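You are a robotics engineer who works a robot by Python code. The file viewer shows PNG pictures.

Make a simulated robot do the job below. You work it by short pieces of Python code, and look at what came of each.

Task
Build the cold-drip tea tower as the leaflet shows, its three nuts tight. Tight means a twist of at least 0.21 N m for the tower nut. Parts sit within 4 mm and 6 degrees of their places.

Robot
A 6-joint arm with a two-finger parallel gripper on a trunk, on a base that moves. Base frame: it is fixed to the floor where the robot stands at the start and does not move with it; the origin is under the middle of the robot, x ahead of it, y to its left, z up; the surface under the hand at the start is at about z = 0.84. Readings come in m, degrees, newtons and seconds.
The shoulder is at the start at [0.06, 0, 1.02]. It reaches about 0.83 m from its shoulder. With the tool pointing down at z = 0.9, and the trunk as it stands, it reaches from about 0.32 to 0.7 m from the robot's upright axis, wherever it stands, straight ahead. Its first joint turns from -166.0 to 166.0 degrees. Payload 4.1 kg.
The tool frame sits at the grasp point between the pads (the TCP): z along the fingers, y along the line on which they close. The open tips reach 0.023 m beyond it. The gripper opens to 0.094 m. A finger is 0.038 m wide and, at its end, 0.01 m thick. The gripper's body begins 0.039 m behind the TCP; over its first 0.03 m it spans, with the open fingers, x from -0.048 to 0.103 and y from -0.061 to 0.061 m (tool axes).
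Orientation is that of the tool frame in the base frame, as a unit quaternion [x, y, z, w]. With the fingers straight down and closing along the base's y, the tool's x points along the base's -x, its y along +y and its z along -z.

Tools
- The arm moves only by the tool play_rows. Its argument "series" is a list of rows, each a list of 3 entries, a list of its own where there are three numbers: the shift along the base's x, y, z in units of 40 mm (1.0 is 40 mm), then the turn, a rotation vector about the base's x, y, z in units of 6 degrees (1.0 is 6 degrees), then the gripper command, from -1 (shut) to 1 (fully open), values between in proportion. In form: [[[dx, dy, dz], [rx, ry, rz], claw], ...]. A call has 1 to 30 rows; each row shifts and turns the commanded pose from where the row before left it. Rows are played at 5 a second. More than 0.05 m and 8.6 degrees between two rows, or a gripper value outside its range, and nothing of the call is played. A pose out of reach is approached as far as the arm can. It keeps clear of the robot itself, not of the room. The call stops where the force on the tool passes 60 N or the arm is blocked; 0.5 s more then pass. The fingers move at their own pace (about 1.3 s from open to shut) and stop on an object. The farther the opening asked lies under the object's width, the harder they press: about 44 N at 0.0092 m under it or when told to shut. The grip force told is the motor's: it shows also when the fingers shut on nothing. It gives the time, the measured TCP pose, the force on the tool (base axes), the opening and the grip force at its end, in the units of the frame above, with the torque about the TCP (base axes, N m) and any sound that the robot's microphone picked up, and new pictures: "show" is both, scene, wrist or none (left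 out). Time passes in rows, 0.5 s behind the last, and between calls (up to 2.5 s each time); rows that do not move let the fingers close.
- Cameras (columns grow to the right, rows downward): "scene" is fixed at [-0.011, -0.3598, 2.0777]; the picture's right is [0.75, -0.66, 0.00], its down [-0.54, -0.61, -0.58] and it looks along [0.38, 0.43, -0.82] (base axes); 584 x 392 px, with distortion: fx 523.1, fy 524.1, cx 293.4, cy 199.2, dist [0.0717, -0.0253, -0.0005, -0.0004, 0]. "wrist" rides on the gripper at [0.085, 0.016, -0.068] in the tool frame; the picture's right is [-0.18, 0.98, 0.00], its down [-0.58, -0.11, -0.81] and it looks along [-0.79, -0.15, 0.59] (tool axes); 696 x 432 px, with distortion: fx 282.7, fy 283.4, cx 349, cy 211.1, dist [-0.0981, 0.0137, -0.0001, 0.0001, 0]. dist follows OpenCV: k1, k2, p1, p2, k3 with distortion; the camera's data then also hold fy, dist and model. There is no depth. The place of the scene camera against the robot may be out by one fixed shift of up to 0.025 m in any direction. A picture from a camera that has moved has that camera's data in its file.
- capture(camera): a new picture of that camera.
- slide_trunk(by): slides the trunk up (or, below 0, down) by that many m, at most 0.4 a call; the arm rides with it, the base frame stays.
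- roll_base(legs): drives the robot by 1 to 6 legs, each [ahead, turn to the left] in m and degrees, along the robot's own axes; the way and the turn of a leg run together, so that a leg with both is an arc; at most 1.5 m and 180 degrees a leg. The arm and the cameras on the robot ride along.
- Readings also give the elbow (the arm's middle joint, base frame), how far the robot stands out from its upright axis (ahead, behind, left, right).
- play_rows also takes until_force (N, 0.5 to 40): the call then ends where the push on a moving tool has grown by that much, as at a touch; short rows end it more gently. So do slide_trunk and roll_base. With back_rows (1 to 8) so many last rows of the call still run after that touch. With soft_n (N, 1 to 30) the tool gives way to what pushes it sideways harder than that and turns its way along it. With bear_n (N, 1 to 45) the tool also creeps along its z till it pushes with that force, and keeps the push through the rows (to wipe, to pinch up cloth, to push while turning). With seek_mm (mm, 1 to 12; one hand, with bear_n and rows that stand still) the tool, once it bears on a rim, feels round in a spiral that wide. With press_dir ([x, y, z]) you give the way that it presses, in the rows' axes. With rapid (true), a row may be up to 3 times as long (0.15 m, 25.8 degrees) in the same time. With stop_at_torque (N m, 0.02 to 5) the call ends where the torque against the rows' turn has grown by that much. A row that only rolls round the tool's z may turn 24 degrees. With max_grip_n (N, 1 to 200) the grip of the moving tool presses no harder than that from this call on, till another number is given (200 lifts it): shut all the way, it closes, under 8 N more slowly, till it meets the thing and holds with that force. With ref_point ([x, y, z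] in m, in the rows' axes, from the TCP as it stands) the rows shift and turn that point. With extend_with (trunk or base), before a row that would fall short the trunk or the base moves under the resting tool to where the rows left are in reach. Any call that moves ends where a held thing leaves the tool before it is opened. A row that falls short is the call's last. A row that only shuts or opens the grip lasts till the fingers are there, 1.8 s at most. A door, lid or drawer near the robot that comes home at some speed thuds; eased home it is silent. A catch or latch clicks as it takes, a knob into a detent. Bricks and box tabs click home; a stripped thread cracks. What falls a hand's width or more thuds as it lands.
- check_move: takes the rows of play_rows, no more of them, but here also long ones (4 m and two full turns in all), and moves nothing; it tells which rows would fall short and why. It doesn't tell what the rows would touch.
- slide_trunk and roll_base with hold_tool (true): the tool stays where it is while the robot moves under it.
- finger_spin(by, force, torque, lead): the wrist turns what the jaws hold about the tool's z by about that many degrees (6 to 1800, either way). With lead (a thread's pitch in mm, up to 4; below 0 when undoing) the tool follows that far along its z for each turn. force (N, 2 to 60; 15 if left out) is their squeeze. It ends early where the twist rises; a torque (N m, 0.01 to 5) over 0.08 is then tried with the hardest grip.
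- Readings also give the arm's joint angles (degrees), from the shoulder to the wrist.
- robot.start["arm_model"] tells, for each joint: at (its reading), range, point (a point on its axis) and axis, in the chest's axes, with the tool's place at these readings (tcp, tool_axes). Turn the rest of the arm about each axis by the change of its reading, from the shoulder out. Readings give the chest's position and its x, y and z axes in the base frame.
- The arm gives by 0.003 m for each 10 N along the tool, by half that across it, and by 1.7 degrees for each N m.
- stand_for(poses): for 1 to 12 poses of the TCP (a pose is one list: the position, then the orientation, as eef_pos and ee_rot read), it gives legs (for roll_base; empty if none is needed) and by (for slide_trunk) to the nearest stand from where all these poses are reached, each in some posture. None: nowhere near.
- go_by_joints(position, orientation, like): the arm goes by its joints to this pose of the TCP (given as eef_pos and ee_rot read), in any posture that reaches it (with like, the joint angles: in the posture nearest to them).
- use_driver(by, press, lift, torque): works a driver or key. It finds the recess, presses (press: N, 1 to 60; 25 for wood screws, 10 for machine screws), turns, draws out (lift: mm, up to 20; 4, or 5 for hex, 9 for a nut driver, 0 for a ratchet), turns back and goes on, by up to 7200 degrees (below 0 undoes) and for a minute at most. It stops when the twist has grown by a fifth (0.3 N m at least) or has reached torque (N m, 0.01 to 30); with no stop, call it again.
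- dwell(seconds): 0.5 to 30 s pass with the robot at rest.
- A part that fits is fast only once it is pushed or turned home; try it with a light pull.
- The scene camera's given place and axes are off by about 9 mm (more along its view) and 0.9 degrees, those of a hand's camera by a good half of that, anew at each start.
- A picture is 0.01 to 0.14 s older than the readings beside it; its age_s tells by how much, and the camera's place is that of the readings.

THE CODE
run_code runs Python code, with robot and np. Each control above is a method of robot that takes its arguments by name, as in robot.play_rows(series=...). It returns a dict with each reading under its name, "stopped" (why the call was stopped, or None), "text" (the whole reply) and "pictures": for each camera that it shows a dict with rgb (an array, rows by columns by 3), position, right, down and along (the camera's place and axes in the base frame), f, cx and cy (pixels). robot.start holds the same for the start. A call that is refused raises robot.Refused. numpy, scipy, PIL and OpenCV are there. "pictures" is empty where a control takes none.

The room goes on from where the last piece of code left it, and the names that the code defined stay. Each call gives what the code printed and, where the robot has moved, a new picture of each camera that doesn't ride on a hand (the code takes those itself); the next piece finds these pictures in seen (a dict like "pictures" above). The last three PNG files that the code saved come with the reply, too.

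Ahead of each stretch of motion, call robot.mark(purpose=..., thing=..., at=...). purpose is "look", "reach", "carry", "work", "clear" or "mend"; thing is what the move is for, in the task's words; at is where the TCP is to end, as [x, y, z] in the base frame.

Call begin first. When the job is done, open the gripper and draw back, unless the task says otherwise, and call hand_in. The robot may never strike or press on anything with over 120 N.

Request:
begin()

```text
The code runs in /workdir/runs/start0.
t: 0.0
eef_pos: [0.3661, 0.1323, 1.105]
ee_rot: [0.0, 1.0, 0.0, 0.0]
ft_force: [0.0, 0.2, -0.3]
moment: [-0.01, 0.01, 0.01]
gripper_width: 0.094
grip_force: 0.1
joint angles: [-23.3, -6.9, 0.0, 112.0, 0.0, 74.9, 23.3]
elbow: [0.0606, 0.0016, 1.3324]
trunk travel left (down, up): [-0.45, 0.14]
robot x, y, heading: [-0.0025, 0.0034, 0.1]
stands out: [0.415, 0.255, 0.298, 0.268]
chest position: [-0.0002, -0.0002, 1.0197]
chest axes: [[1.0, 0.0, 0.0], [0.0, 1.0, -0.0001], [0.0, 0.0001, 1.0]]
at 0 s; pictures: scene
```

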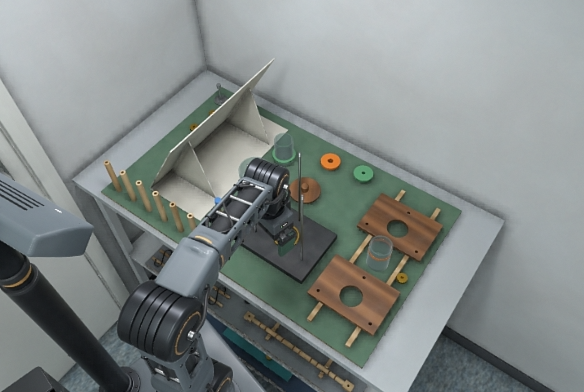

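```python
import numpy as np, cv2, json
from PIL import Image
print({k:(v if k not in('pictures',) else list(v.keys())) for k,v in robot.start.items()})
s=robot.capture(camera='scene'); w=robot.capture(camera='wrist')
print(s.keys()); print(s['text']); print(w['text'])
ps=s['pictures']['scene']; pw=w['pictures']['wrist']
print({k:v for k,v in ps.items() if k!='rgb'}); print({k:v for k,v in pw.items() if k!='rgb'})
Image.fromarray(ps['rgb']).resize((584*3,392*3),Image.LANCZOS).save('s.png')
Image.fromarray(pw['rgb']).resize((696*2,432*2),Image.LANCZOS).save('w.png')
```

```text
{'stopped': None, 'text': 't: 0.0\neef_pos: [0.3661, 0.1323, 1.105]\nee_rot: [0.0, 1.0, 0.0, 0.0]\nft_force: [0.0, 0.2, -0.3]\nmoment: [-0.01, 0.01, 0.01]\ngripper_width: 0.094\ngrip_force: 0.1\njoint angles: [-23.3, -6.9, 0.0, 112.0, 0.0, 74.9, 23.3]\nelbow: [0.0606, 0.0016, 1.3324]\ntrunk travel left (down, up): [-0.45, 0.14]\nrobot x, y, heading: [-0.0025, 0.0034, 0.1]\nstands out: [0.415, 0.255, 0.298, 0.268]\nchest position: [-0.0002, -0.0002, 1.0197]\nchest axes: [[1.0, 0.0, 0.0], [0.0, 1.0, -0.0001], [0.0, 0.0001, 1.0]]', 't': 0.0, 'eef_pos': [0.3661, 0.1323, 1.105], 'ee_rot': [0.0, 1.0, 0.0, 0.0], 'ft_force': [0.0, 0.2, -0.3], 'moment': [-0.01, 0.01, 0.01], 'gripper_width': 0.094, 'grip_force': 0.1, 'joint angles': [-23.3, -6.9, 0.0, 112.0, 0.0, 74.9, 23.3], 'elbow': [0.0606, 0.0016, 1.3324], 'trunk travel left (down, up)': [-0.45, 0.14], 'robot x, y, heading': [-0.0025, 0.0034, 0.1], 'stands out': [0.415, 0.255, 0.298, 0.268], 'chest position': [-0.0002, -0.0002, 1.0197], 'chest axes': [[1.0, 0.0, 0.0], [0.0, 1.0, -0.0001], [0.0, 0.0001, 1.0]], 'pictures': ['scene', 'wrist'], 'arm_model': {'at': [-23.32, -6.88, 0.0, 111.96, 0.0, 74.92, 23.32], 'range': [[-164.0, 164.0], [-84.0, 118.0], [0.0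, 0.0], [2.0, 147.0], [-164.0, 164.0], [-115.0, 115.0], [-172.0, 172.0]], 'point': [[0.06, -0.0001, -0.1608], [0.06, -0.0001, 0.0001], [0.0497, -0.0045, 0.093], [0.0587, -0.0007, 0.3143], [0.163, 0.0443, 0.3213], [0.366, 0.1318, 0.2617], [0.366, 0.1318, 0.1917]], 'axis': [[0.0, 0.0001, -1.0], [-0.3958, 0.9183, 0.0001], [0.0, 0.0, 0.0], [-0.3958, 0.9183, 0.0001], [0.8867, 0.3822, -0.2602], [-0.3959, 0.9183, 0.0], [0.0, 0.0, -1.0]], 'slides': [False, False, False, False, False, False, False], 'tcp': [0.3661, 0.1318, 0.0847], 'tool_axes': [[-1.0, 0.0, 0.0], [0.0, 1.0, 0.0], [0.0, 0.0, -1.0]]}}
dict_keys(['stopped', 'text', 'taken', 'pictures'])
taken
taken
{'position': array([-0.011 , -0.3598,  2.0777]), 'right': array([ 0.7525, -0.6586,  0.    ]), 'down': array([-0.5379, -0.6146, -0.577 ]), 'along': array([ 0.38  ,  0.4342, -0.8168]), 'f': 523.1, 'cx': 293.4, 'cy': 199.2, 'fy': 524.1, 'dist': array([ 0.0717, -0.0253, -0.0005, -0.0004,  0.    ]), 'model': 'radial', 'age_s': 0.05}
{'position': array([0.2808, 0.1482, 1.1713]), 'right': array([ 1.842e-01,  9.829e-01, -8.000e-04]), 'down': array([ 0.5817, -0.1084,  0.8061]), 'along': array([ 0.7922, -0.1489, -0.5918]), 'f': 282.7, 'cx': 349.0, 'cy': 211.1, 'fy': 283.4, 'dist': array([-0.0981,  0.0137, -0.0001,  0.0001,  0.    ]), 'model': 'radial', 'age_s': 0.046}
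at 0 s; pictures: s.png, w.png
```

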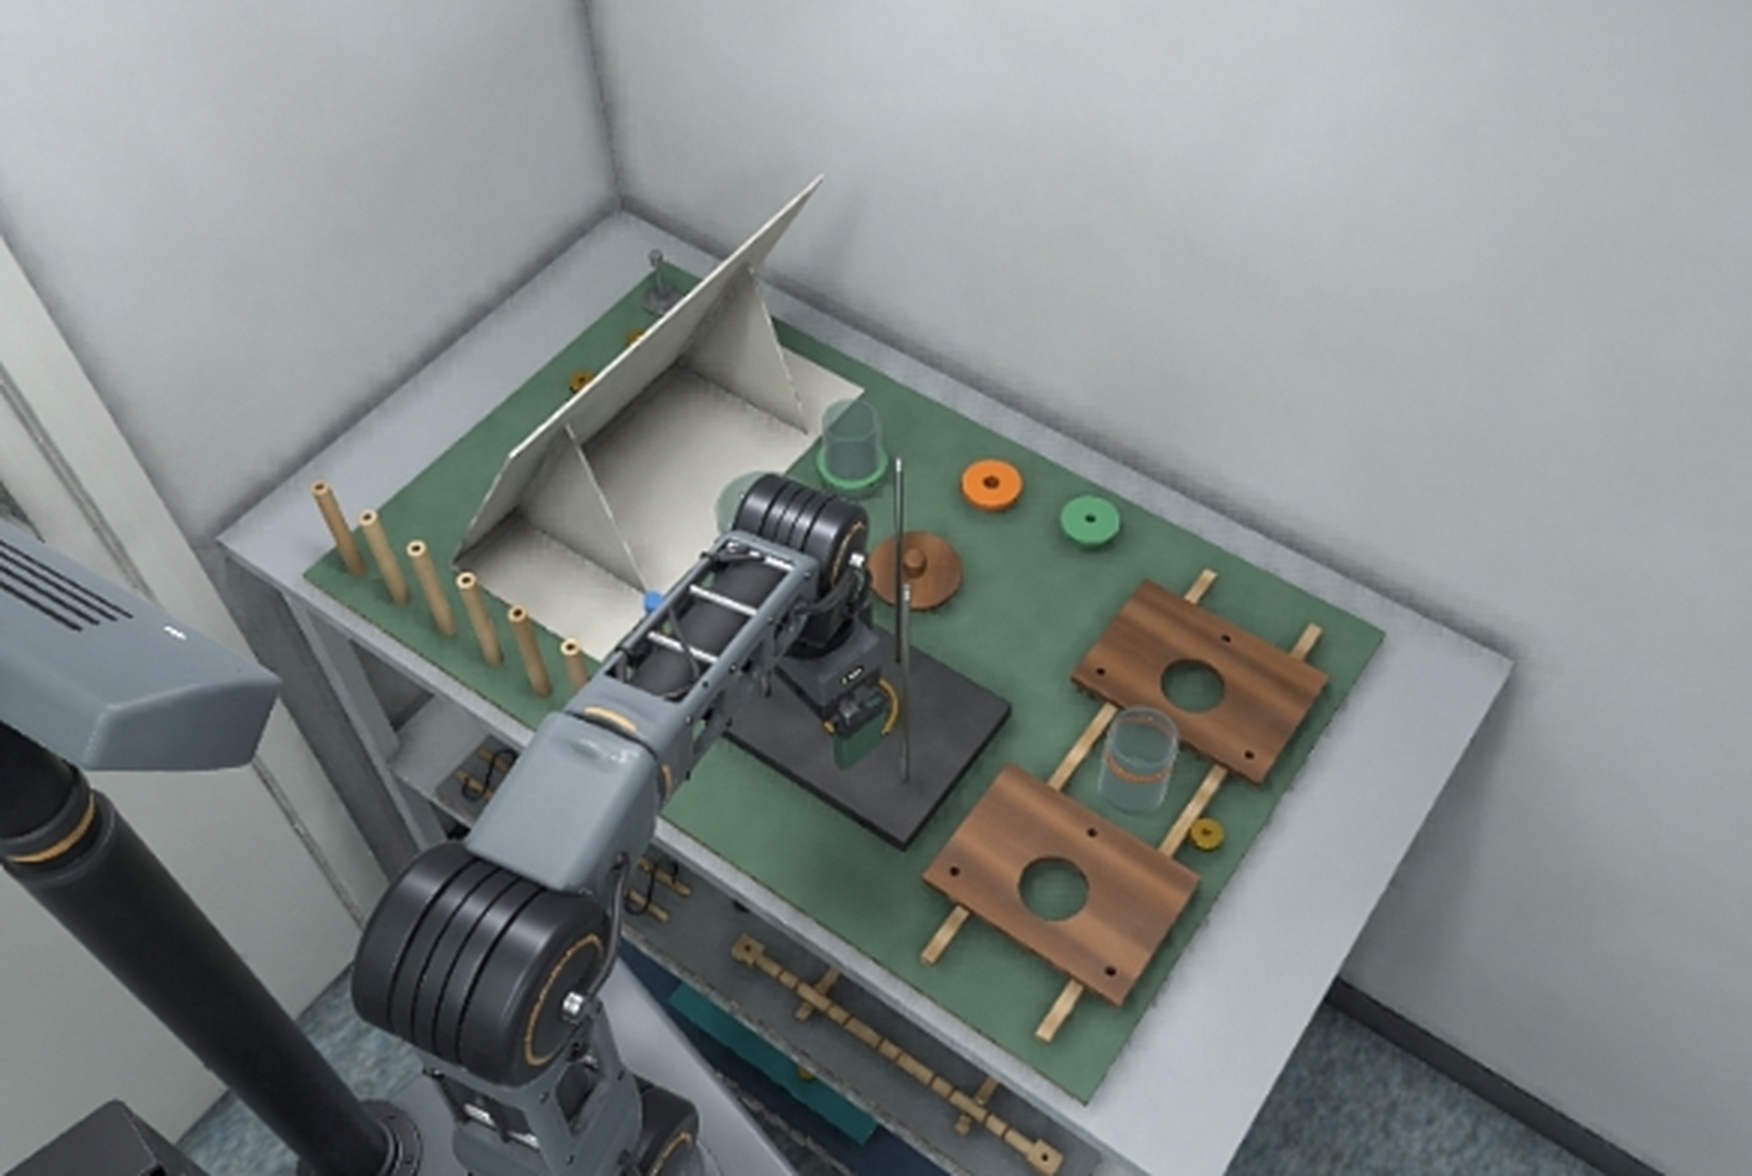

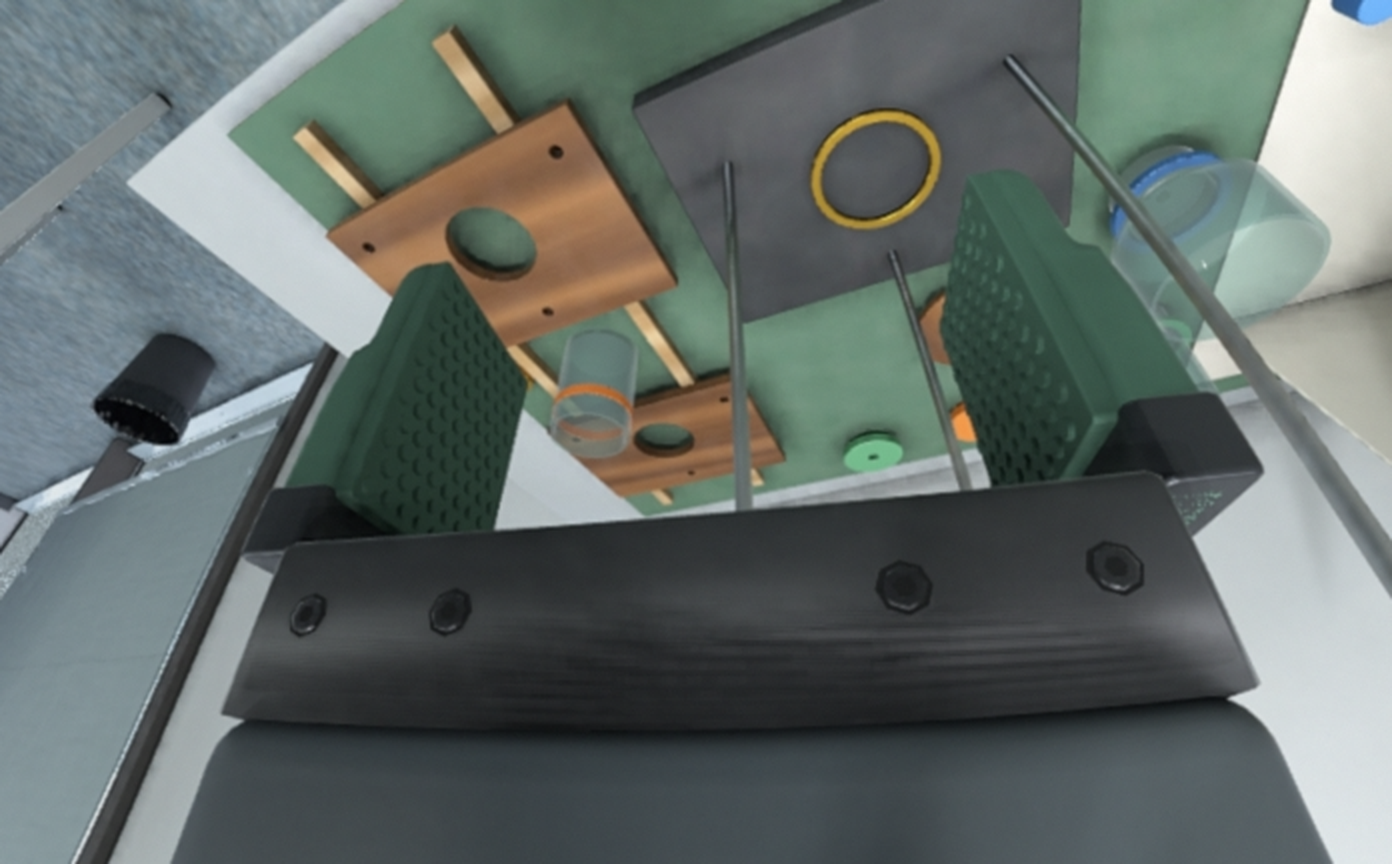

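```python
from scipy.spatial.transform import Rotation as Rot
np.set_printoptions(precision=4,suppress=True,linewidth=160)
def Kof(p): return np.array([[p['f'],0,p['cx']],[0,p['fy'],p['cy']],[0,0,1.]])
def Rof(p):
    R=np.array([p['right'],p['down'],p['along']],float).T
    u,s,vt=np.linalg.svd(R); return u@vt
def ray(p,u,v):
    n=cv2.undistortPointsIter(np.array([[[u,v]]],float),Kof(p),np.array(p['dist'],float),None,None,(3,100,1e-10))[0,0]
    d=Rof(p)@np.array([n[0],n[1],1.]); return np.array(p['position'],float),d/np.linalg.norm(d)
def onz(p,u,v,z):
    o,d=ray(p,u,v); return o+d*(z-o[2])/d[2]
def proj(p,X):
    X=np.atleast_2d(np.array(X,float)); Xc=(X-np.array(p['position']))@Rof(p)
    uv,_=cv2.projectPoints(Xc,np.zeros(3),np.zeros(3),Kof(p),np.array(p['dist'],float)); return uv[:,0,:]
def tri(obs):
    A=np.zeros((3,3));b=np.zeros(3);rs=[]
    for p,u,v in obs:
        o,d=ray(p,u,v);M=np.eye(3)-np.outer(d,d);A+=M;b+=M@o;rs.append((o,M))
    X=np.linalg.solve(A,b); return X,[round(float(np.linalg.norm(M@(X-o))),4) for o,M in rs]
def S3(u,v): return ((u+.5)/3-.5,(v+.5)/3-.5)
def W2(u,v): return ((u+.5)/2-.5,(v+.5)/2-.5)
ps0,pw0=ps,pw
for n,a,b in [('rodA foot',(907,780),(728,163)),('base corner',(905,843),(634,103)),('shelf1 h1',(954,871),(556,152)),('shelf1 h2',(1111,971),(368,247)),('shelf1 h3',(1092,832),(547,312)),('green',(1090,519),(873,456)),('rodB foot',(898,660),(892,254)),('mat corner',(1087,1103),(229,133)),('shelf2 h1',(1100,671),(724,399)),('shelf2 h3',(1225,638),(691,472))]:
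    print(n,tri([(ps,*S3(*a)),(pw,*W2(*b))]))
for n,a in [('tbl',(217,541)),('tbl',(622,208)),('tbl',(1512,660)),('mat',(303,576)),('mat',(1385,633)),('mat',(1087,1103)),('leaf base',(455,565)),('leaf base',(864,390)),('sp1',(355,572)),('sp2',(400,600)),('sp3',(446,632)),('sp4',(493,660)),('sp5',(541,692)),('nut',(582,381)),('nut',(637,338)),('nut',(1206,833)),('thing',(660,298)),('greenglass',(852,475)),('orange',(991,490)),('green',(1090,525)),('lid',(915,575)),('orglass',(1135,785))]:
    print(n,onz(ps,*S3(*a),0.84))
def crop(p,u0,v0,u1,v1,k,name):
    im=Image.fromarray(p['rgb']).crop((u0,v0,u1,v1)).resize(((u1-u0)*k,(v1-v0)*k),Image.BICUBIC); im.save(name)
crop(ps,90,50,310,240,7,'a.png'); crop(ps,250,120,480,360,6,'b.png')
```

```text
rodA foot (array([0.4518, 0.1318, 0.8507]), [0.0039, 0.0039])
base corner (array([0.4092, 0.0868, 0.8485]), [0.0025, 0.0025])
shelf1 h1 (array([0.4215, 0.037 , 0.8583]), [0.0041, 0.0041])
shelf1 h2 (array([ 0.4561, -0.112 ,  0.8604]), [0.0033, 0.0033])
shelf1 h3 (array([ 0.5336, -0.0143,  0.8627]), [0.0043, 0.0043])
green (array([0.7726, 0.2277, 0.8652]), [0.0055, 0.0055])
rodB foot (array([0.5201, 0.225 , 0.8712]), [0.0053, 0.0053])
mat corner (array([ 0.3729, -0.1699,  0.8343]), [0.0026, 0.0026])
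shelf2 h1 (array([0.6544, 0.0963, 0.8654]), [0.0051, 0.0051])
shelf2 h3 (array([0.767 , 0.0453, 0.8657]), [0.0047, 0.0047])
tbl [0.1209 0.7781 0.84  ]
tbl [0.7035 0.9138 0.84  ]
tbl [ 0.9604 -0.141   0.84  ]
mat [0.162  0.6861 0.84  ]
mat [ 0.8968 -0.0452  0.84  ]
mat [ 0.3684 -0.1708  0.84  ]
leaf base [0.2785 0.6019 0.84  ]
leaf base [0.7297 0.5143 0.84  ]
sp1 [0.2017 0.6577 0.84  ]
sp2 [0.2166 0.6006 0.84  ]
sp3 [0.2295 0.5402 0.84  ]
sp4 [0.2453 0.4845 0.84  ]
sp5 [0.259  0.4257 0.84  ]
nut [0.5115 0.7212 0.84  ]
nut [0.5931 0.7342 0.84  ]
nut [ 0.6134 -0.0757  0.84  ]
thing [0.6487 0.767  0.84  ]
greenglass [0.644  0.4339 0.84  ]
orange [0.7373 0.3261 0.84  ]
green [0.7806 0.2285 0.84  ]
lid [0.6082 0.2976 0.84  ]
orglass [ 0.6013 -0.0028  0.84  ]
at 0 s; pictures: a.png, b.png
```

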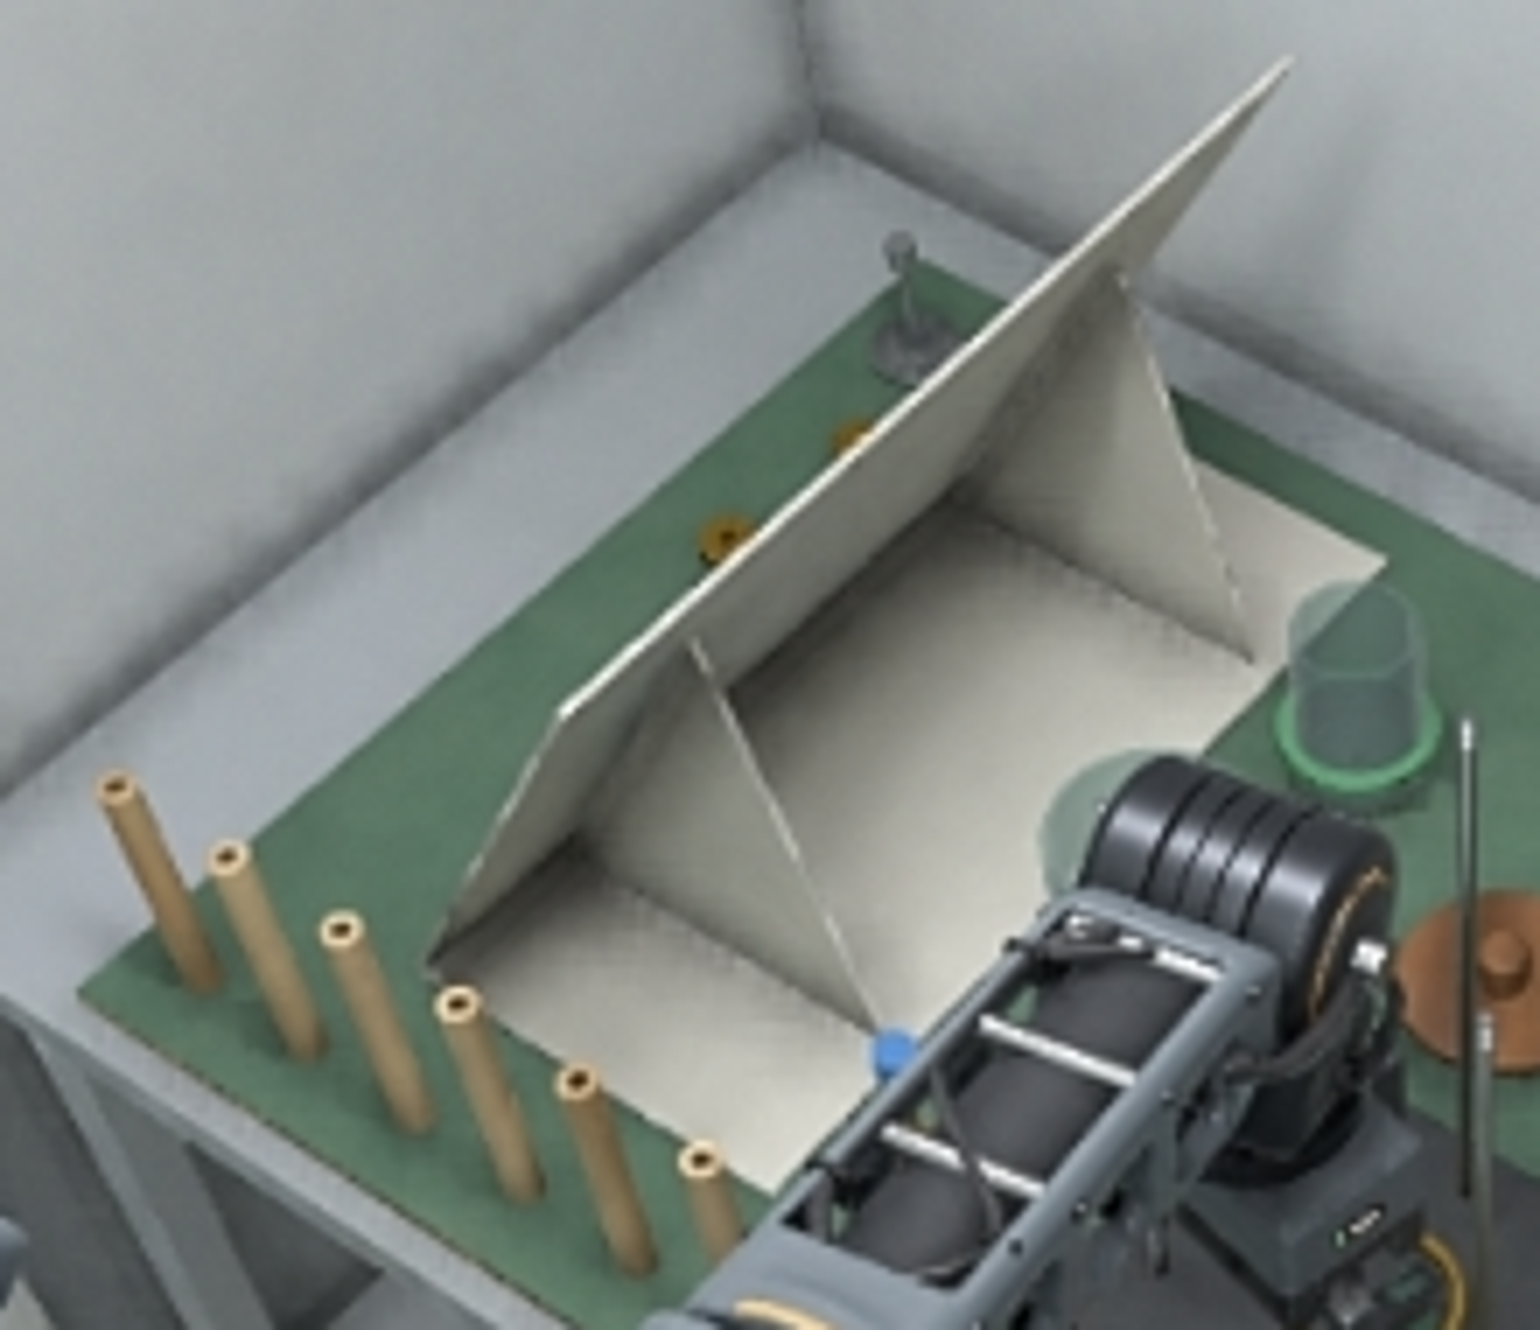

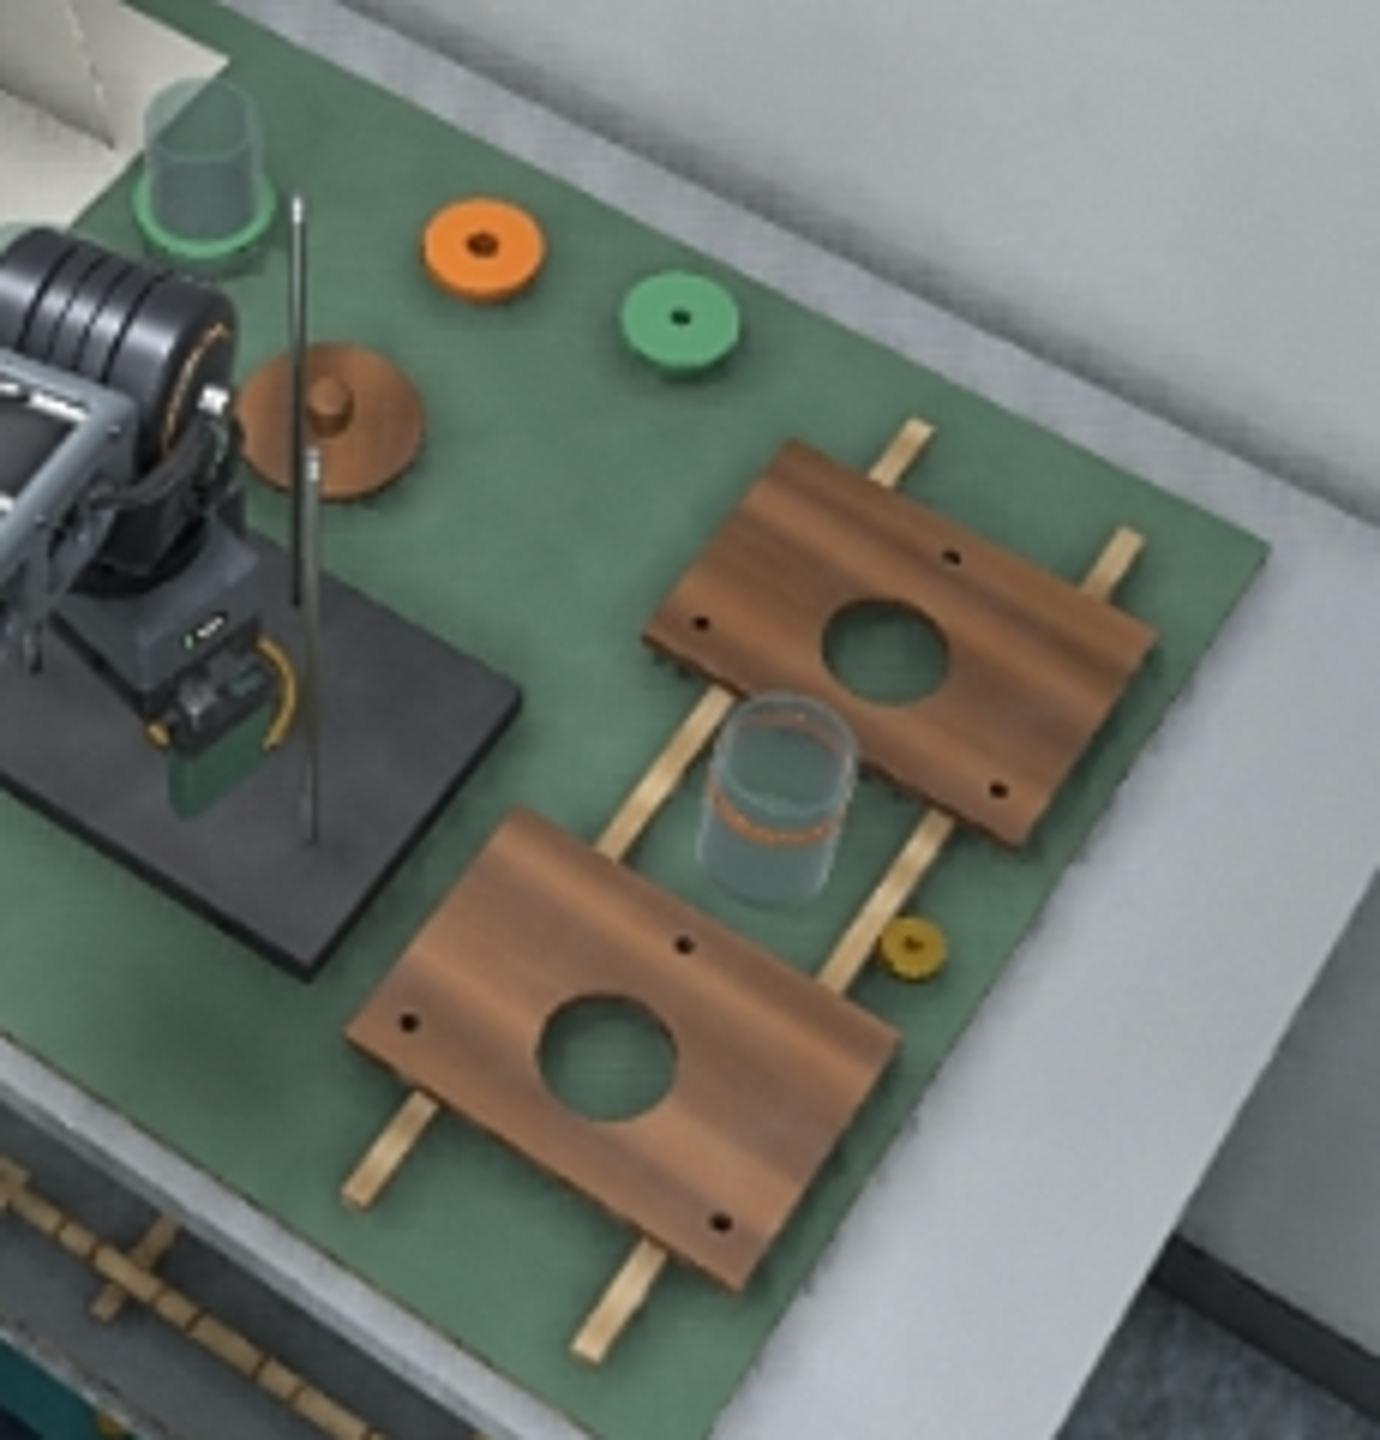

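```python
th=np.radians(13.3); ex=np.array([np.cos(th),np.sin(th),0]); ey=np.array([-np.sin(th),np.cos(th),0]); ez=np.array([0,0,1.])
RT=np.array([ex,ey,ez]).T
def T(x,y,z): return RT@np.array([x,y,z],float)
def toT(P): return RT.T@np.array(P,float)
def onplane(p,u,v,n,d0):
    o,d=ray(p,u,v); return o+d*(d0-o@n)/(d@n)
for n,a in [('tbl',(217,541)),('tbl',(622,208)),('tbl',(1512,660)),('tbl',(1110,1176)),('mat',(303,576)),('mat',(1385,633)),('mat',(1087,1103)),('leaf base',(455,565)),('leaf base',(864,390)),('sp1',(355,572)),('sp2',(400,600)),('sp3',(446,632)),('sp4',(493,660)),('sp5',(541,692)),('nut',(582,381)),('nut',(637,338)),('nut',(1206,833)),('thing',(660,298)),('greenglass',(852,475)),('orange',(991,490)),('green',(1090,525)),('lid',(915,575)),('orglass',(1135,785))]:
    print(n,toT(onz(ps,*S3(*a),0.84)))
print('top near',toT(onplane(ps,*S3(512,456),ex,0.409)),'top far',toT(onplane(ps,*S3(823,176),ex,0.828)))
print('sp1 top',toT(onplane(ps,*S3(320,486),ex,0.347)))
print('rod top',toT(onplane(ps,*S3(906,586),ex,0.470)))
def Rdown(yaw):  # yaw = heading of tool -x (the way the camera looks), deg
    return Rot.from_euler('z',yaw,degrees=True)*Rot.from_quat([0,1,0,0])
for n,P in [('green',T(0.81,0.04,0.87)),('filter',T(0.806,0.598,0.89)),('nut',T(0.745,0.578,0.86)),('sp1',T(0.347,0.594,0.92))]:
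    r=robot.stand_for(poses=[list(P)+list(Rdown(13).as_quat())]); print(n,r)
```

```text
tbl [0.2966 0.7294 0.84  ]
tbl [0.8948 0.7274 0.84  ]
tbl [ 0.9022 -0.3581  0.84  ]
tbl [ 0.2824 -0.2933  0.84  ]
mat [0.3154 0.6304 0.84  ]
mat [ 0.8623 -0.2503  0.84  ]
mat [ 0.3192 -0.251   0.84  ]
leaf base [0.4095 0.5217 0.84  ]
leaf base [0.8284 0.3326 0.84  ]
sp1 [0.3476 0.5937 0.84  ]
sp2 [0.349  0.5347 0.84  ]
sp3 [0.3477 0.4729 0.84  ]
sp4 [0.3502 0.415  0.84  ]
sp5 [0.35   0.3547 0.84  ]
nut [0.6637 0.5842 0.84  ]
nut [0.7461 0.578  0.84  ]
nut [ 0.5795 -0.2147  0.84  ]
thing [0.8077 0.5972 0.84  ]
greenglass [0.7266 0.2741 0.84  ]
orange [0.7926 0.1477 0.84  ]
green [0.8122 0.0428 0.84  ]
lid [0.6604 0.1497 0.84  ]
orglass [ 0.5845 -0.1411  0.84  ]
top near [0.409  0.378  1.1017] top far [0.828  0.3765 1.1025]
sp1 top [0.347  0.5829 0.9791]
rod top [0.47   0.0318 1.1326]
green {'stopped': None, 'text': 'legs: None\nby: None', 'legs': None, 'by': None, 'pictures': {}}
filter {'stopped': None, 'text': 'legs: None\nby: None', 'legs': None, 'by': None, 'pictures': {}}
nut {'stopped': None, 'text': 'legs: None\nby: None', 'legs': None, 'by': None, 'pictures': {}}
sp1 {'stopped': None, 'text': 'legs: [[0.0, -71.6], [-0.2372, 0.0], [0.0, 71.6]]\nby: 0.0', 'legs': [[0.0, -71.6], [-0.2372, 0.0], [0.0, 71.6]], 'by': 0.0, 'pictures': {}}
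at 0 s; pictures: scene
```

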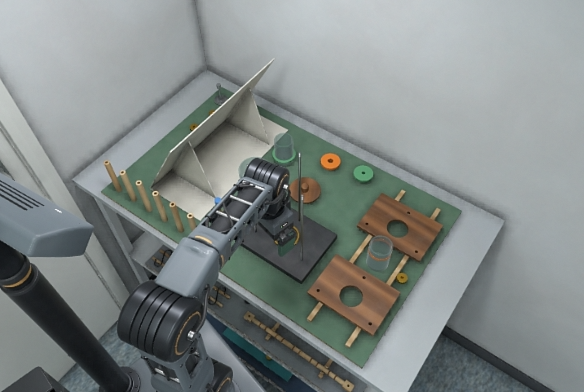

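```python
from scipy.optimize import least_squares
AM=robot.start['arm_model']; JI=[0,1,3,4,5,6]
Jat=np.array(AM['at'])[JI]; Jr=np.array(AM['range'])[JI]; Jp=np.array(AM['point'])[JI]; Ja=np.array(AM['axis'])[JI]; Ja/=np.linalg.norm(Ja,axis=1)[:,None]
tcp0=np.array(AM['tcp']); Rt0=np.array(AM['tool_axes']).T
def rodr(a,t):
    K=np.array([[0,-a[2],a[1]],[a[2],0,-a[0]],[-a[1],a[0],0]]); return np.eye(3)+np.sin(t)*K+(1-np.cos(t))*K@K
def fk(q,chest):
    cp,ch=chest; R=rodr(ez,np.radians(ch)); t=np.array(cp,float); pts=[]
    for i in range(6):
        pts.append(R@Jp[i]+t)
        Ri=rodr(Ja[i],np.radians(q[i]-Jat[i])); t=t+R@(Jp[i]-Ri@Jp[i]); R=R@Ri
    return R@tcp0+t,R@Rt0,np.array(pts)
def ik(P,R,chest,q0=None,seeds=None):
    Rm=R.as_matrix() if hasattr(R,'as_matrix') else R
    def f(q):
        p,r,_=fk(q,chest); return np.r_[p-P,0.15*Rot.from_matrix(r@Rm.T).as_rotvec()]
    q0=Jat if q0 is None else np.array(q0,float)
    s=least_squares(f,np.clip(q0,Jr[:,0]+.01,Jr[:,1]-.01),bounds=(Jr[:,0],Jr[:,1]),xtol=1e-7,ftol=1e-9,max_nfev=80)
    return s.x,np.linalg.norm(s.fun)
def ikall(P,R,chest):
    out=[]
    cp,ch=chest; sh=np.array(cp)+rodr(ez,np.radians(ch))@np.array([.06,0,0])
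    a=-(np.degrees(np.arctan2(P[1]-sh[1],P[0]-sh[0]))-ch); a=(a+180)%360-180
    for q4,q5 in [(0,60),(0,-60),(100,60),(-100,60),(100,-60),(-100,-60)]:
        for q6 in (-120,0,120):
            q,e=ik(P,R,chest,[a,30,70,q4,q5,q6])
            if e<5e-4 and not any(np.abs(q-o).max()<2 for o in out): out.append(q)
    return out
print(fk(Jat,([0,0,1.02],0)))
print('L1',np.linalg.norm(Jp[2]-Jp[1]),'L2',np.linalg.norm(Jp[4]-Jp[2]),'L3',np.linalg.norm(tcp0-Jp[4]))
for q3 in (2,10,20):
    q=Jat.copy();q[2]=q3; print(q3,np.linalg.norm(fk(q,([0,0,0],0))[2][4]-Jp[1]))
for a in [(190,1140),(350,970),(1340,1015),(1750,1176)]: print(toT(onz(ps,*S3(*a),0)))
def Rtilt(yaw,tilt): # tool z leans by tilt toward heading yaw (camera on the near side)
    return Rot.from_euler('z',yaw,degrees=True)*Rot.from_euler('y',-tilt,degrees=True)*Rot.from_quat([0,1,0,0])
for n,P in [('green',T(0.81,0.04,0.87)),('filter',T(0.806,0.598,0.89)),('nut',T(0.745,0.578,0.86)),('nut',T(0.664,0.584,0.86)),('gglass',T(0.727,0.274,0.9))]:
  for tl in (0,20,35,50,65):
    r=robot.stand_for(poses=[list(P)+list(Rtilt(18,tl).as_quat())]); 
    if r['legs'] is not None:
        x=y=h=0
        for a,t in r['legs']:
            x+=a*np.cos(np.radians(h+t/2));y+=a*np.sin(np.radians(h+t/2));h+=t
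        print(n,tl,r['legs'],r['by'],toT([x,y,0]),h)
    else: print(n,tl,None)
crop(ps,0,150,300,392,5,'a.png')
```

```text
(array([0.3661, 0.1318, 1.1047]), array([[-1.,  0.,  0.],
       [ 0.,  1.,  0.],
       [ 0.,  0., -1.]]), array([[ 0.06  , -0.0001,  0.8592],
       [ 0.06  , -0.0001,  1.0201],
       [ 0.0587, -0.0007,  1.3343],
       [ 0.163 ,  0.0443,  1.3413],
       [ 0.366 ,  0.1318,  1.2817],
       [ 0.366 ,  0.1318,  1.2117]]))
L1 0.3142032622364065 L2 0.33875699254775543 L3 0.17700002824858532
2 0.6500844998658217
10 0.6527702660641577
20 0.6516615521454707
[-0.1056  0.7335  0.    ]
[0.1685 0.7369 0.    ]
[ 0.9012 -0.4013  0.    ]
[ 1.0131 -0.9054  0.    ]
green 0 None
green 20 None
green 35 [[0.0, -45.0], [0.1061, 0.0], [0.0, 60.0]] 0.0 [ 0.0558 -0.0903  0.    ] 15.0
green 50 [[0.0, -45.0], [0.1061, 0.0], [0.0, 60.0]] 0.0 [ 0.0558 -0.0903  0.    ] 15.0
green 65 [[0.0, -45.0], [0.1061, 0.0], [0.0, 60.0]] 0.0 [ 0.0558 -0.0903  0.    ] 15.0
filter 0 None
filter 20 None
filter 35 None
filter 50 [[0.0, -80.5], [-0.4562, 0.0], [0.0, 95.5]] 0.0 [0.0302 0.4552 0.    ] 15.0
filter 65 [[0.0, -80.5], [-0.4562, 0.0], [0.0, 95.5]] 0.0 [0.0302 0.4552 0.    ] 15.0
nut 0 None
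nut 20 [[0.0, -80.5], [-0.4562, 0.0], [0.0, 95.5]] 0.0 [0.0302 0.4552 0.    ] 15.0
nut 35 [[0.0, -80.5], [-0.4562, 0.0], [0.0, 95.5]] 0.0 [0.0302 0.4552 0.    ] 15.0
nut 50 [[0.0, -80.5], [-0.4562, 0.0], [0.0, 95.5]] 0.0 [0.0302 0.4552 0.    ] 15.0
nut 65 [[0.0, -90.0], [-0.3, 0.0], [0.0, 105.0]] -0.1 [0.069 0.292 0.   ] 15.0
nut 0 [[0.0, -80.5], [-0.4562, 0.0], [0.0, 95.5]] 0.0 [0.0302 0.4552 0.    ] 15.0
nut 20 [[0.0, -80.5], [-0.4562, 0.0], [0.0, 95.5]] 0.0 [0.0302 0.4552 0.    ] 15.0
nut 35 [[0.0, -90.0], [-0.3, 0.0], [0.0, 105.0]] 0.0 [0.069 0.292 0.   ] 15.0
nut 50 [[0.0, -78.7], [-0.3824, 0.0], [0.0, 78.7]] 0.0 [0.0133 0.3822 0.    ] 0.0
nut 65 [[0.0, -78.7], [-0.3824, 0.0], [0.0, 78.7]] 0.0 [0.0133 0.3822 0.    ] 0.0
gglass 0 [[0.0, -90.0], [-0.3, 0.0], [0.0, 105.0]] 0.0 [0.069 0.292 0.   ] 15.0
gglass 20 [[0.0, -90.0], [-0.3, 0.0], [0.0, 105.0]] 0.0 [0.069 0.292 0.   ] 15.0
gglass 35 [[0.0, -90.0], [-0.225, 0.0], [0.0, 105.0]] 0.0 [0.0518 0.219  0.    ] 15.0
gglass 50 [[0.0, -90.0], [-0.15, 0.0], [0.0, 105.0]] 0.0 [0.0345 0.146  0.    ] 15.0
gglass 65 [[0.0, -90.0], [-0.075, 0.0], [0.0, 90.0]] 0.0 [0.0173 0.073  0.    ] 0.0
at 0 s; pictures: scene, a.png
```

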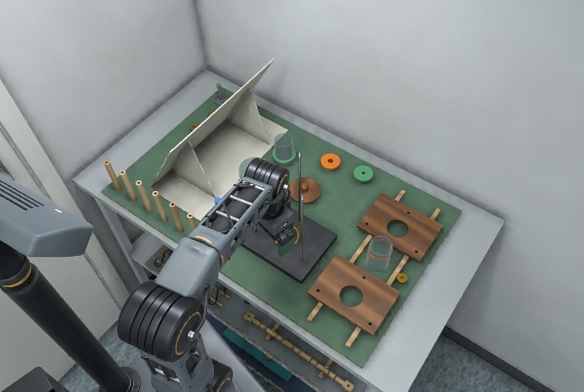

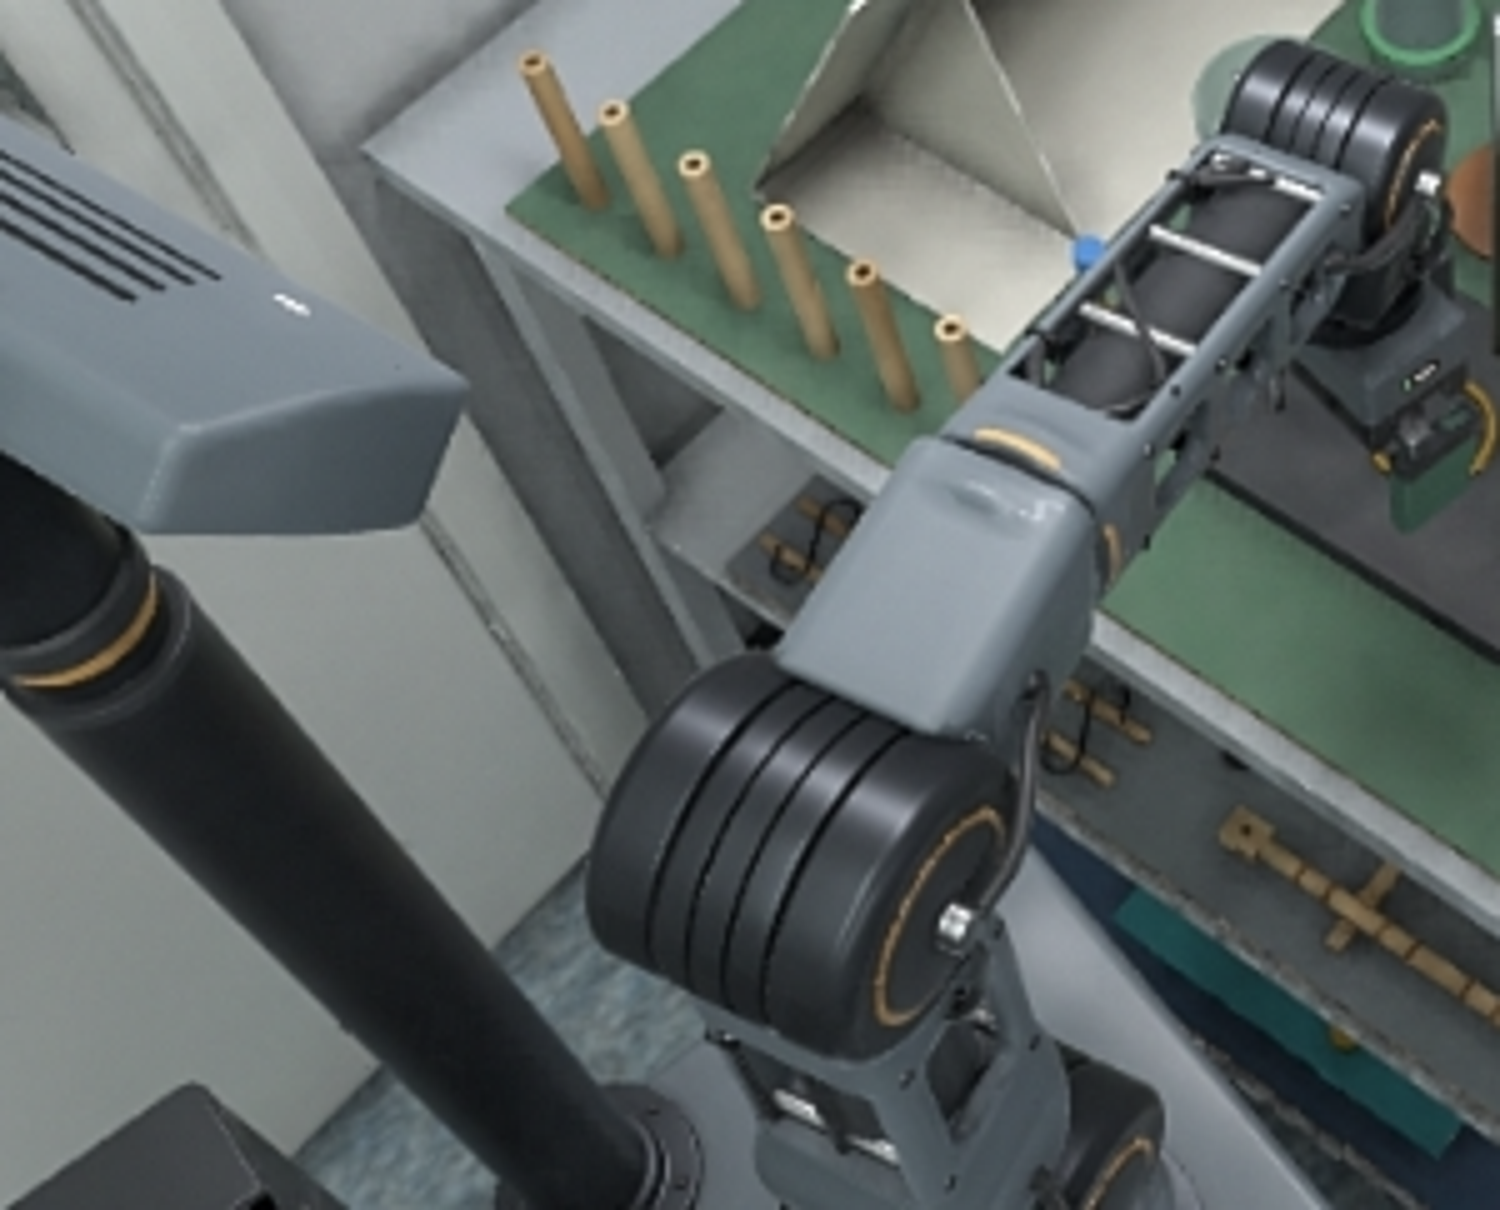

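```python
# hand camera in tool frame
Rtool0=Rot.from_quat([0,1,0,0]).as_matrix(); P0=np.array([0.3661,0.1323,1.105])
camR_t=Rtool0.T@Rof(pw0); camP_t=Rtool0.T@(pw0['position']-P0); print(camP_t,camR_t)
def camat(P,R):
    R=R.as_matrix() if hasattr(R,'as_matrix') else R
    Rc=R@camR_t; d={k:pw0[k] for k in('f','fy','cx','cy','dist')}
    d.update(position=P+R@camP_t,right=Rc[:,0],down=Rc[:,1],along=Rc[:,2]); return d
poly=np.array([(0,0),(1392,0),(1392,864),(1330,864),(1260,690),(1265,470),(1220,393),(1100,245),(1020,172),(970,175),(940,320),(990,488),(495,530),(530,380),(450,263),(410,268),(330,365),(245,550),(222,715),(170,864),(0,864)],np.float32)/2
def free(uv): return np.array([cv2.pointPolygonTest(poly,(float(u),float(v)),True) for u,v in uv])
def leaf(a,b): return T(0.828-a*0.419,0.377+b*0.145,1.102-b*0.262)
G=[(a,b) for a in np.linspace(0.02,.98,5) for b in np.linspace(0.02,.98,4)]
LP=np.array([leaf(a,b) for a,b in G]); LPa=LP+0.001*ex; LPb=LP+0.001*T(0,.484,-.875)
box=np.array([[x,y,z] for x in(-0.055,0.12) for y in(-.068,.068) for z in(-.11,-.039)]+[[x,y,.023] for x in(-.02,.02) for y in(-.06,.06)])
def score(q,chest,verbose=False):
    P,R,pts=fk(q,chest); c=camat(P,R)
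    if (((LP-c['position'])@c['along'])<0.05).any(): return -5
    uv=proj(c,LP); fr=free(uv); da=proj(c,LPa)-uv; db=proj(c,LPb)-uv
    sv=np.array([np.linalg.svd(np.c_[a,b])[1][1] for a,b in zip(da,db)])
    B=(box@R.T+P)@RT
    pen=np.maximum(0,B[:,1].max()-0.695)*30+np.maximum(0,1.03-B[:,2].min())*30+np.maximum(0,toT(pts[4])[1]-0.64)*30
    if verbose: print(sv.min(),sv.mean(),fr.min(),B.max(0),B.min(0),toT(c['position']))
    return sv.min()+0.3*sv.mean()+np.minimum(fr-3,0).sum()*0.004-pen
from scipy.optimize import differential_evolution
import time; t0=time.time()
for cz in (1.02,1.14):
    ch=([0,0,cz],0)
    r=differential_evolution(lambda q:-score(q,ch),[(-90,-50),(20,100),(25,80),(-160,160),(-105,105),(-165,165)],popsize=12,maxiter=70,seed=1,tol=1e-3,polish=False)
    print(cz,r.x,-r.fun,time.time()-t0); score(r.x,ch,True); P,R,pts=fk(r.x,ch); print(toT(P),RT.T@R, pts@RT)
    globals()['qv%d'%int(cz*100)]=r.x
```

```text
[ 0.0853  0.0159 -0.0663] [[-0.1842 -0.5818 -0.7922]
 [ 0.9829 -0.1084 -0.1489]
 [ 0.0008 -0.8061  0.5918]]
1.02 [-62.4856  45.9679  29.7652  -6.9753  69.7325 110.2626] 0.40846597129751994 9.877035140991211
0.2340747374284766 0.6040809976334828 1.7591284343719376 [0.5741 0.5923 1.3234] [0.3487 0.366  1.1299] [0.4475 0.5332 1.2551]
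[0.5097 0.4777 1.1846] [[-0.5108  0.729   0.4557]
 [ 0.8555  0.3786  0.3533]
 [ 0.085   0.5703 -0.817 ]] [[ 0.0584 -0.0139  0.8592]
 [ 0.0584 -0.0139  1.0201]
 [ 0.2215  0.1749  1.211 ]
 [ 0.2839  0.2473  1.2728]
 [ 0.429   0.4152  1.3292]
 [ 0.4609  0.44    1.272 ]]
1.14 [-84.3045  49.2654  40.5776 137.0702 -70.7121  -7.1972] 0.4265576141134555 20.04158592224121
0.28306799795798204 0.47829872051824485 3.1642182763713933 [0.4378 0.6913 1.3743] [0.2527 0.495  1.17  ] [0.3436 0.6443 1.3018]
[0.3793 0.5689 1.2314] [[ 0.007   0.698   0.7161]
 [ 0.9875 -0.1174  0.1048]
 [ 0.1572  0.7064 -0.6901]] [[ 0.0584 -0.0139  0.9792]
 [ 0.0584 -0.0139  1.1401]
 [ 0.143   0.232   1.3163]
 [ 0.1781  0.3339  1.353 ]
 [ 0.2526  0.5504  1.3536]
 [ 0.3027  0.5578  1.3053]]
at 0 s; pictures: none, as the robot has not moved
```

```python
from scipy.optimize import minimize
def lookpose(C,target,ang,roll):
    # camera at C, target seen 'ang' deg off tool z toward -x; roll about view dir
    v=target-C; v/=np.linalg.norm(v); vt=np.array([-np.sin(np.radians(ang)),-0.12,np.cos(np.radians(ang))]); vt/=np.linalg.norm(vt)
    R=Rot.align_vectors([v],[vt])[0]; R=Rot.from_rotvec(v*np.radians(roll))*R
    return C-R.apply(camP_t),R
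best=[]
for cz in (1.02,1.12):
  ch=([0,0,cz],0)
  for roll in range(0,360,30):
    P,R=lookpose(T(.42,.64,1.2),leaf(.55,.5),42,roll)
    for q in ikall(P,R,ch)[:2]:
        r=minimize(lambda q:-score(q,ch),q,method='Nelder-Mead',bounds=[(-100,-40),(0,110),(16,100),(-155,155),(-105,105),(-165,165)],options=dict(maxfev=700,initial_simplex=np.vstack([q,q+np.eye(6)*4])))
        best.append((-r.fun,cz,roll,r.x))
best.sort(key=lambda b:-b[0])
for b in best[:8]:
    print(b); score(b[3],([0,0,b[1]],0),True)
```

```text
code6:14: OptimizeWarning: Initial guess is not within the specified bounds
  r=minimize(lambda q:-score(q,ch),q,method='Nelder-Mead',bounds=[(-100,-40),(0,110),(16,100),(-155,155),(-105,105),(-165,165)],options=dict(maxfev=700,initial_simplex=np.vstack([q,q+np.eye(6)*4])))
(np.float64(0.4204648338806884), 1.12, 270, array([-85.5521,  50.6006,  38.4793, -44.3451,  73.3633, 160.4287]))
0.27583970440058053 0.48208386030112466 2.999992847442627 [0.4301 0.695  1.3376] [0.2286 0.5011 1.1514] [0.3214 0.6528 1.266 ]
(np.float64(0.3962767044219848), 1.12, 270, array([-77.0033,  35.9273,  53.8926, 148.1595, -62.9088, -17.0048]))
0.25937615150541005 0.4662413483670482 2.257484283272975 [0.4742 0.6298 1.4067] [0.2842 0.4317 1.1965] [0.3787 0.5823 1.3339]
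(np.float64(0.3786218662618773), 1.12, 300, array([-91.2516,  51.9958,  66.5979,  90.5254, -77.7114,  28.8317]))
0.25130761734304663 0.5108390942020319 -3.484341480112291 [0.3855 0.674  1.2165] [0.2373 0.4948 1.0709] [0.2937 0.6367 1.1594]
(np.float64(0.351768929862512), 1.12, 300, array([ -91.8207,   50.6475,   60.3165,  -78.8208,   72.8256, -164.696 ]))
0.25641608376479313 0.480480968384758 -9.197596559067522 [0.3855 0.6913 1.252 ] [0.218  0.5093 1.0894] [0.2843 0.6539 1.1848]
at 0 s; pictures: none, as the robot has not moved
```

```python
for z in (0.3,0.5,0.7,0.8,0.86):
    print(z,[onz(ps,*S3(*a),z)[:2] for a in [(620,960),(700,1065),(780,1172),(385,1140),(430,1070)]])
for z in (0.2,0.3,0.4,0.5,0.55,0.6):
    print('shelf',z,[toT(onz(ps,*S3(*a),z))[:2] for a in [(388,767),(625,935),(950,1170)]])
crop(ps,100,270,400,392,5,'a.png')
crop(pw0,0,0,200,432,3,'b.png')
for yaw,tl in [(13,0)]:
  for y in (-0.2,0.0,0.2,0.4):
    for x in (0.74,0.76,0.78,0.8):
        r=robot.stand_for(poses=[list(T(x,y,0.87))+list(Rtilt(yaw,tl).as_quat())])
        if r['legs'] is not None:
            X=Y=h=0
            for a,t in r['legs']:
                X+=a*np.cos(np.radians(h+t/2));Y+=a*np.sin(np.radians(h+t/2));h+=t
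            print(x,y,toT([X,Y,0]),h,r['by'])
        else: print(x,y,None)
```

```text
0.3 [array([0.2372, 0.3947]), array([0.2325, 0.2321]), array([0.2273, 0.0806]), array([-0.0765,  0.3963]), array([0.0009, 0.4304])]
0.5 [array([0.2093, 0.3098]), array([0.2051, 0.1655]), array([0.2005, 0.0311]), array([-0.0691,  0.3112]), array([-0.0005,  0.3415])]
0.7 [array([0.1814, 0.225 ]), array([0.1777, 0.0989]), array([ 0.1737, -0.0185]), array([-0.0618,  0.2261]), array([-0.0018,  0.2526])]
0.8 [array([0.1674, 0.1825]), array([0.164 , 0.0656]), array([ 0.1603, -0.0432]), array([-0.0581,  0.1836]), array([-0.0025,  0.2082])]
0.86 [array([0.159, 0.157]), array([0.1558, 0.0457]), array([ 0.1522, -0.0581]), array([-0.0559,  0.1581]), array([-0.0029,  0.1815])]
shelf 0.2 [array([0.3724, 0.804 ]), array([0.3737, 0.3844]), array([ 0.3745, -0.1117])]
shelf 0.3 [array([0.3476, 0.7426]), array([0.3488, 0.3455]), array([ 0.3495, -0.1243])]
shelf 0.4 [array([0.3227, 0.6813]), array([0.3239, 0.3065]), array([ 0.3246, -0.1368])]
shelf 0.5 [array([0.2979, 0.62  ]), array([0.299 , 0.2675]), array([ 0.2997, -0.1494])]
shelf 0.55 [array([0.2855, 0.5893]), array([0.2866, 0.248 ]), array([ 0.2872, -0.1557])]
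shelf 0.6 [array([0.2731, 0.5586]), array([0.2742, 0.2285]), array([ 0.2748, -0.162 ])]
0.74 -0.2 [ 0.463  -0.6491  0.    ] 0.0 0.0
0.76 -0.2 [ 0.463  -0.6491  0.    ] 0.0 0.0
0.78 -0.2 [ 0.5358 -0.6664  0.    ] 0.0 0.0
0.8 -0.2 [ 0.5358 -0.6664  0.    ] 0.0 0.0
0.74 0.0 None
0.76 0.0 None
0.78 0.0 None
0.8 0.0 None
0.74 0.2 [0.069 0.292 0.   ] 15.0 0.0
0.76 0.2 None
0.78 0.2 None
0.8 0.2 None
0.74 0.4 None
0.76 0.4 None
0.78 0.4 None
0.8 0.4 None
at 0 s; pictures: scene, a.png, b.png
```

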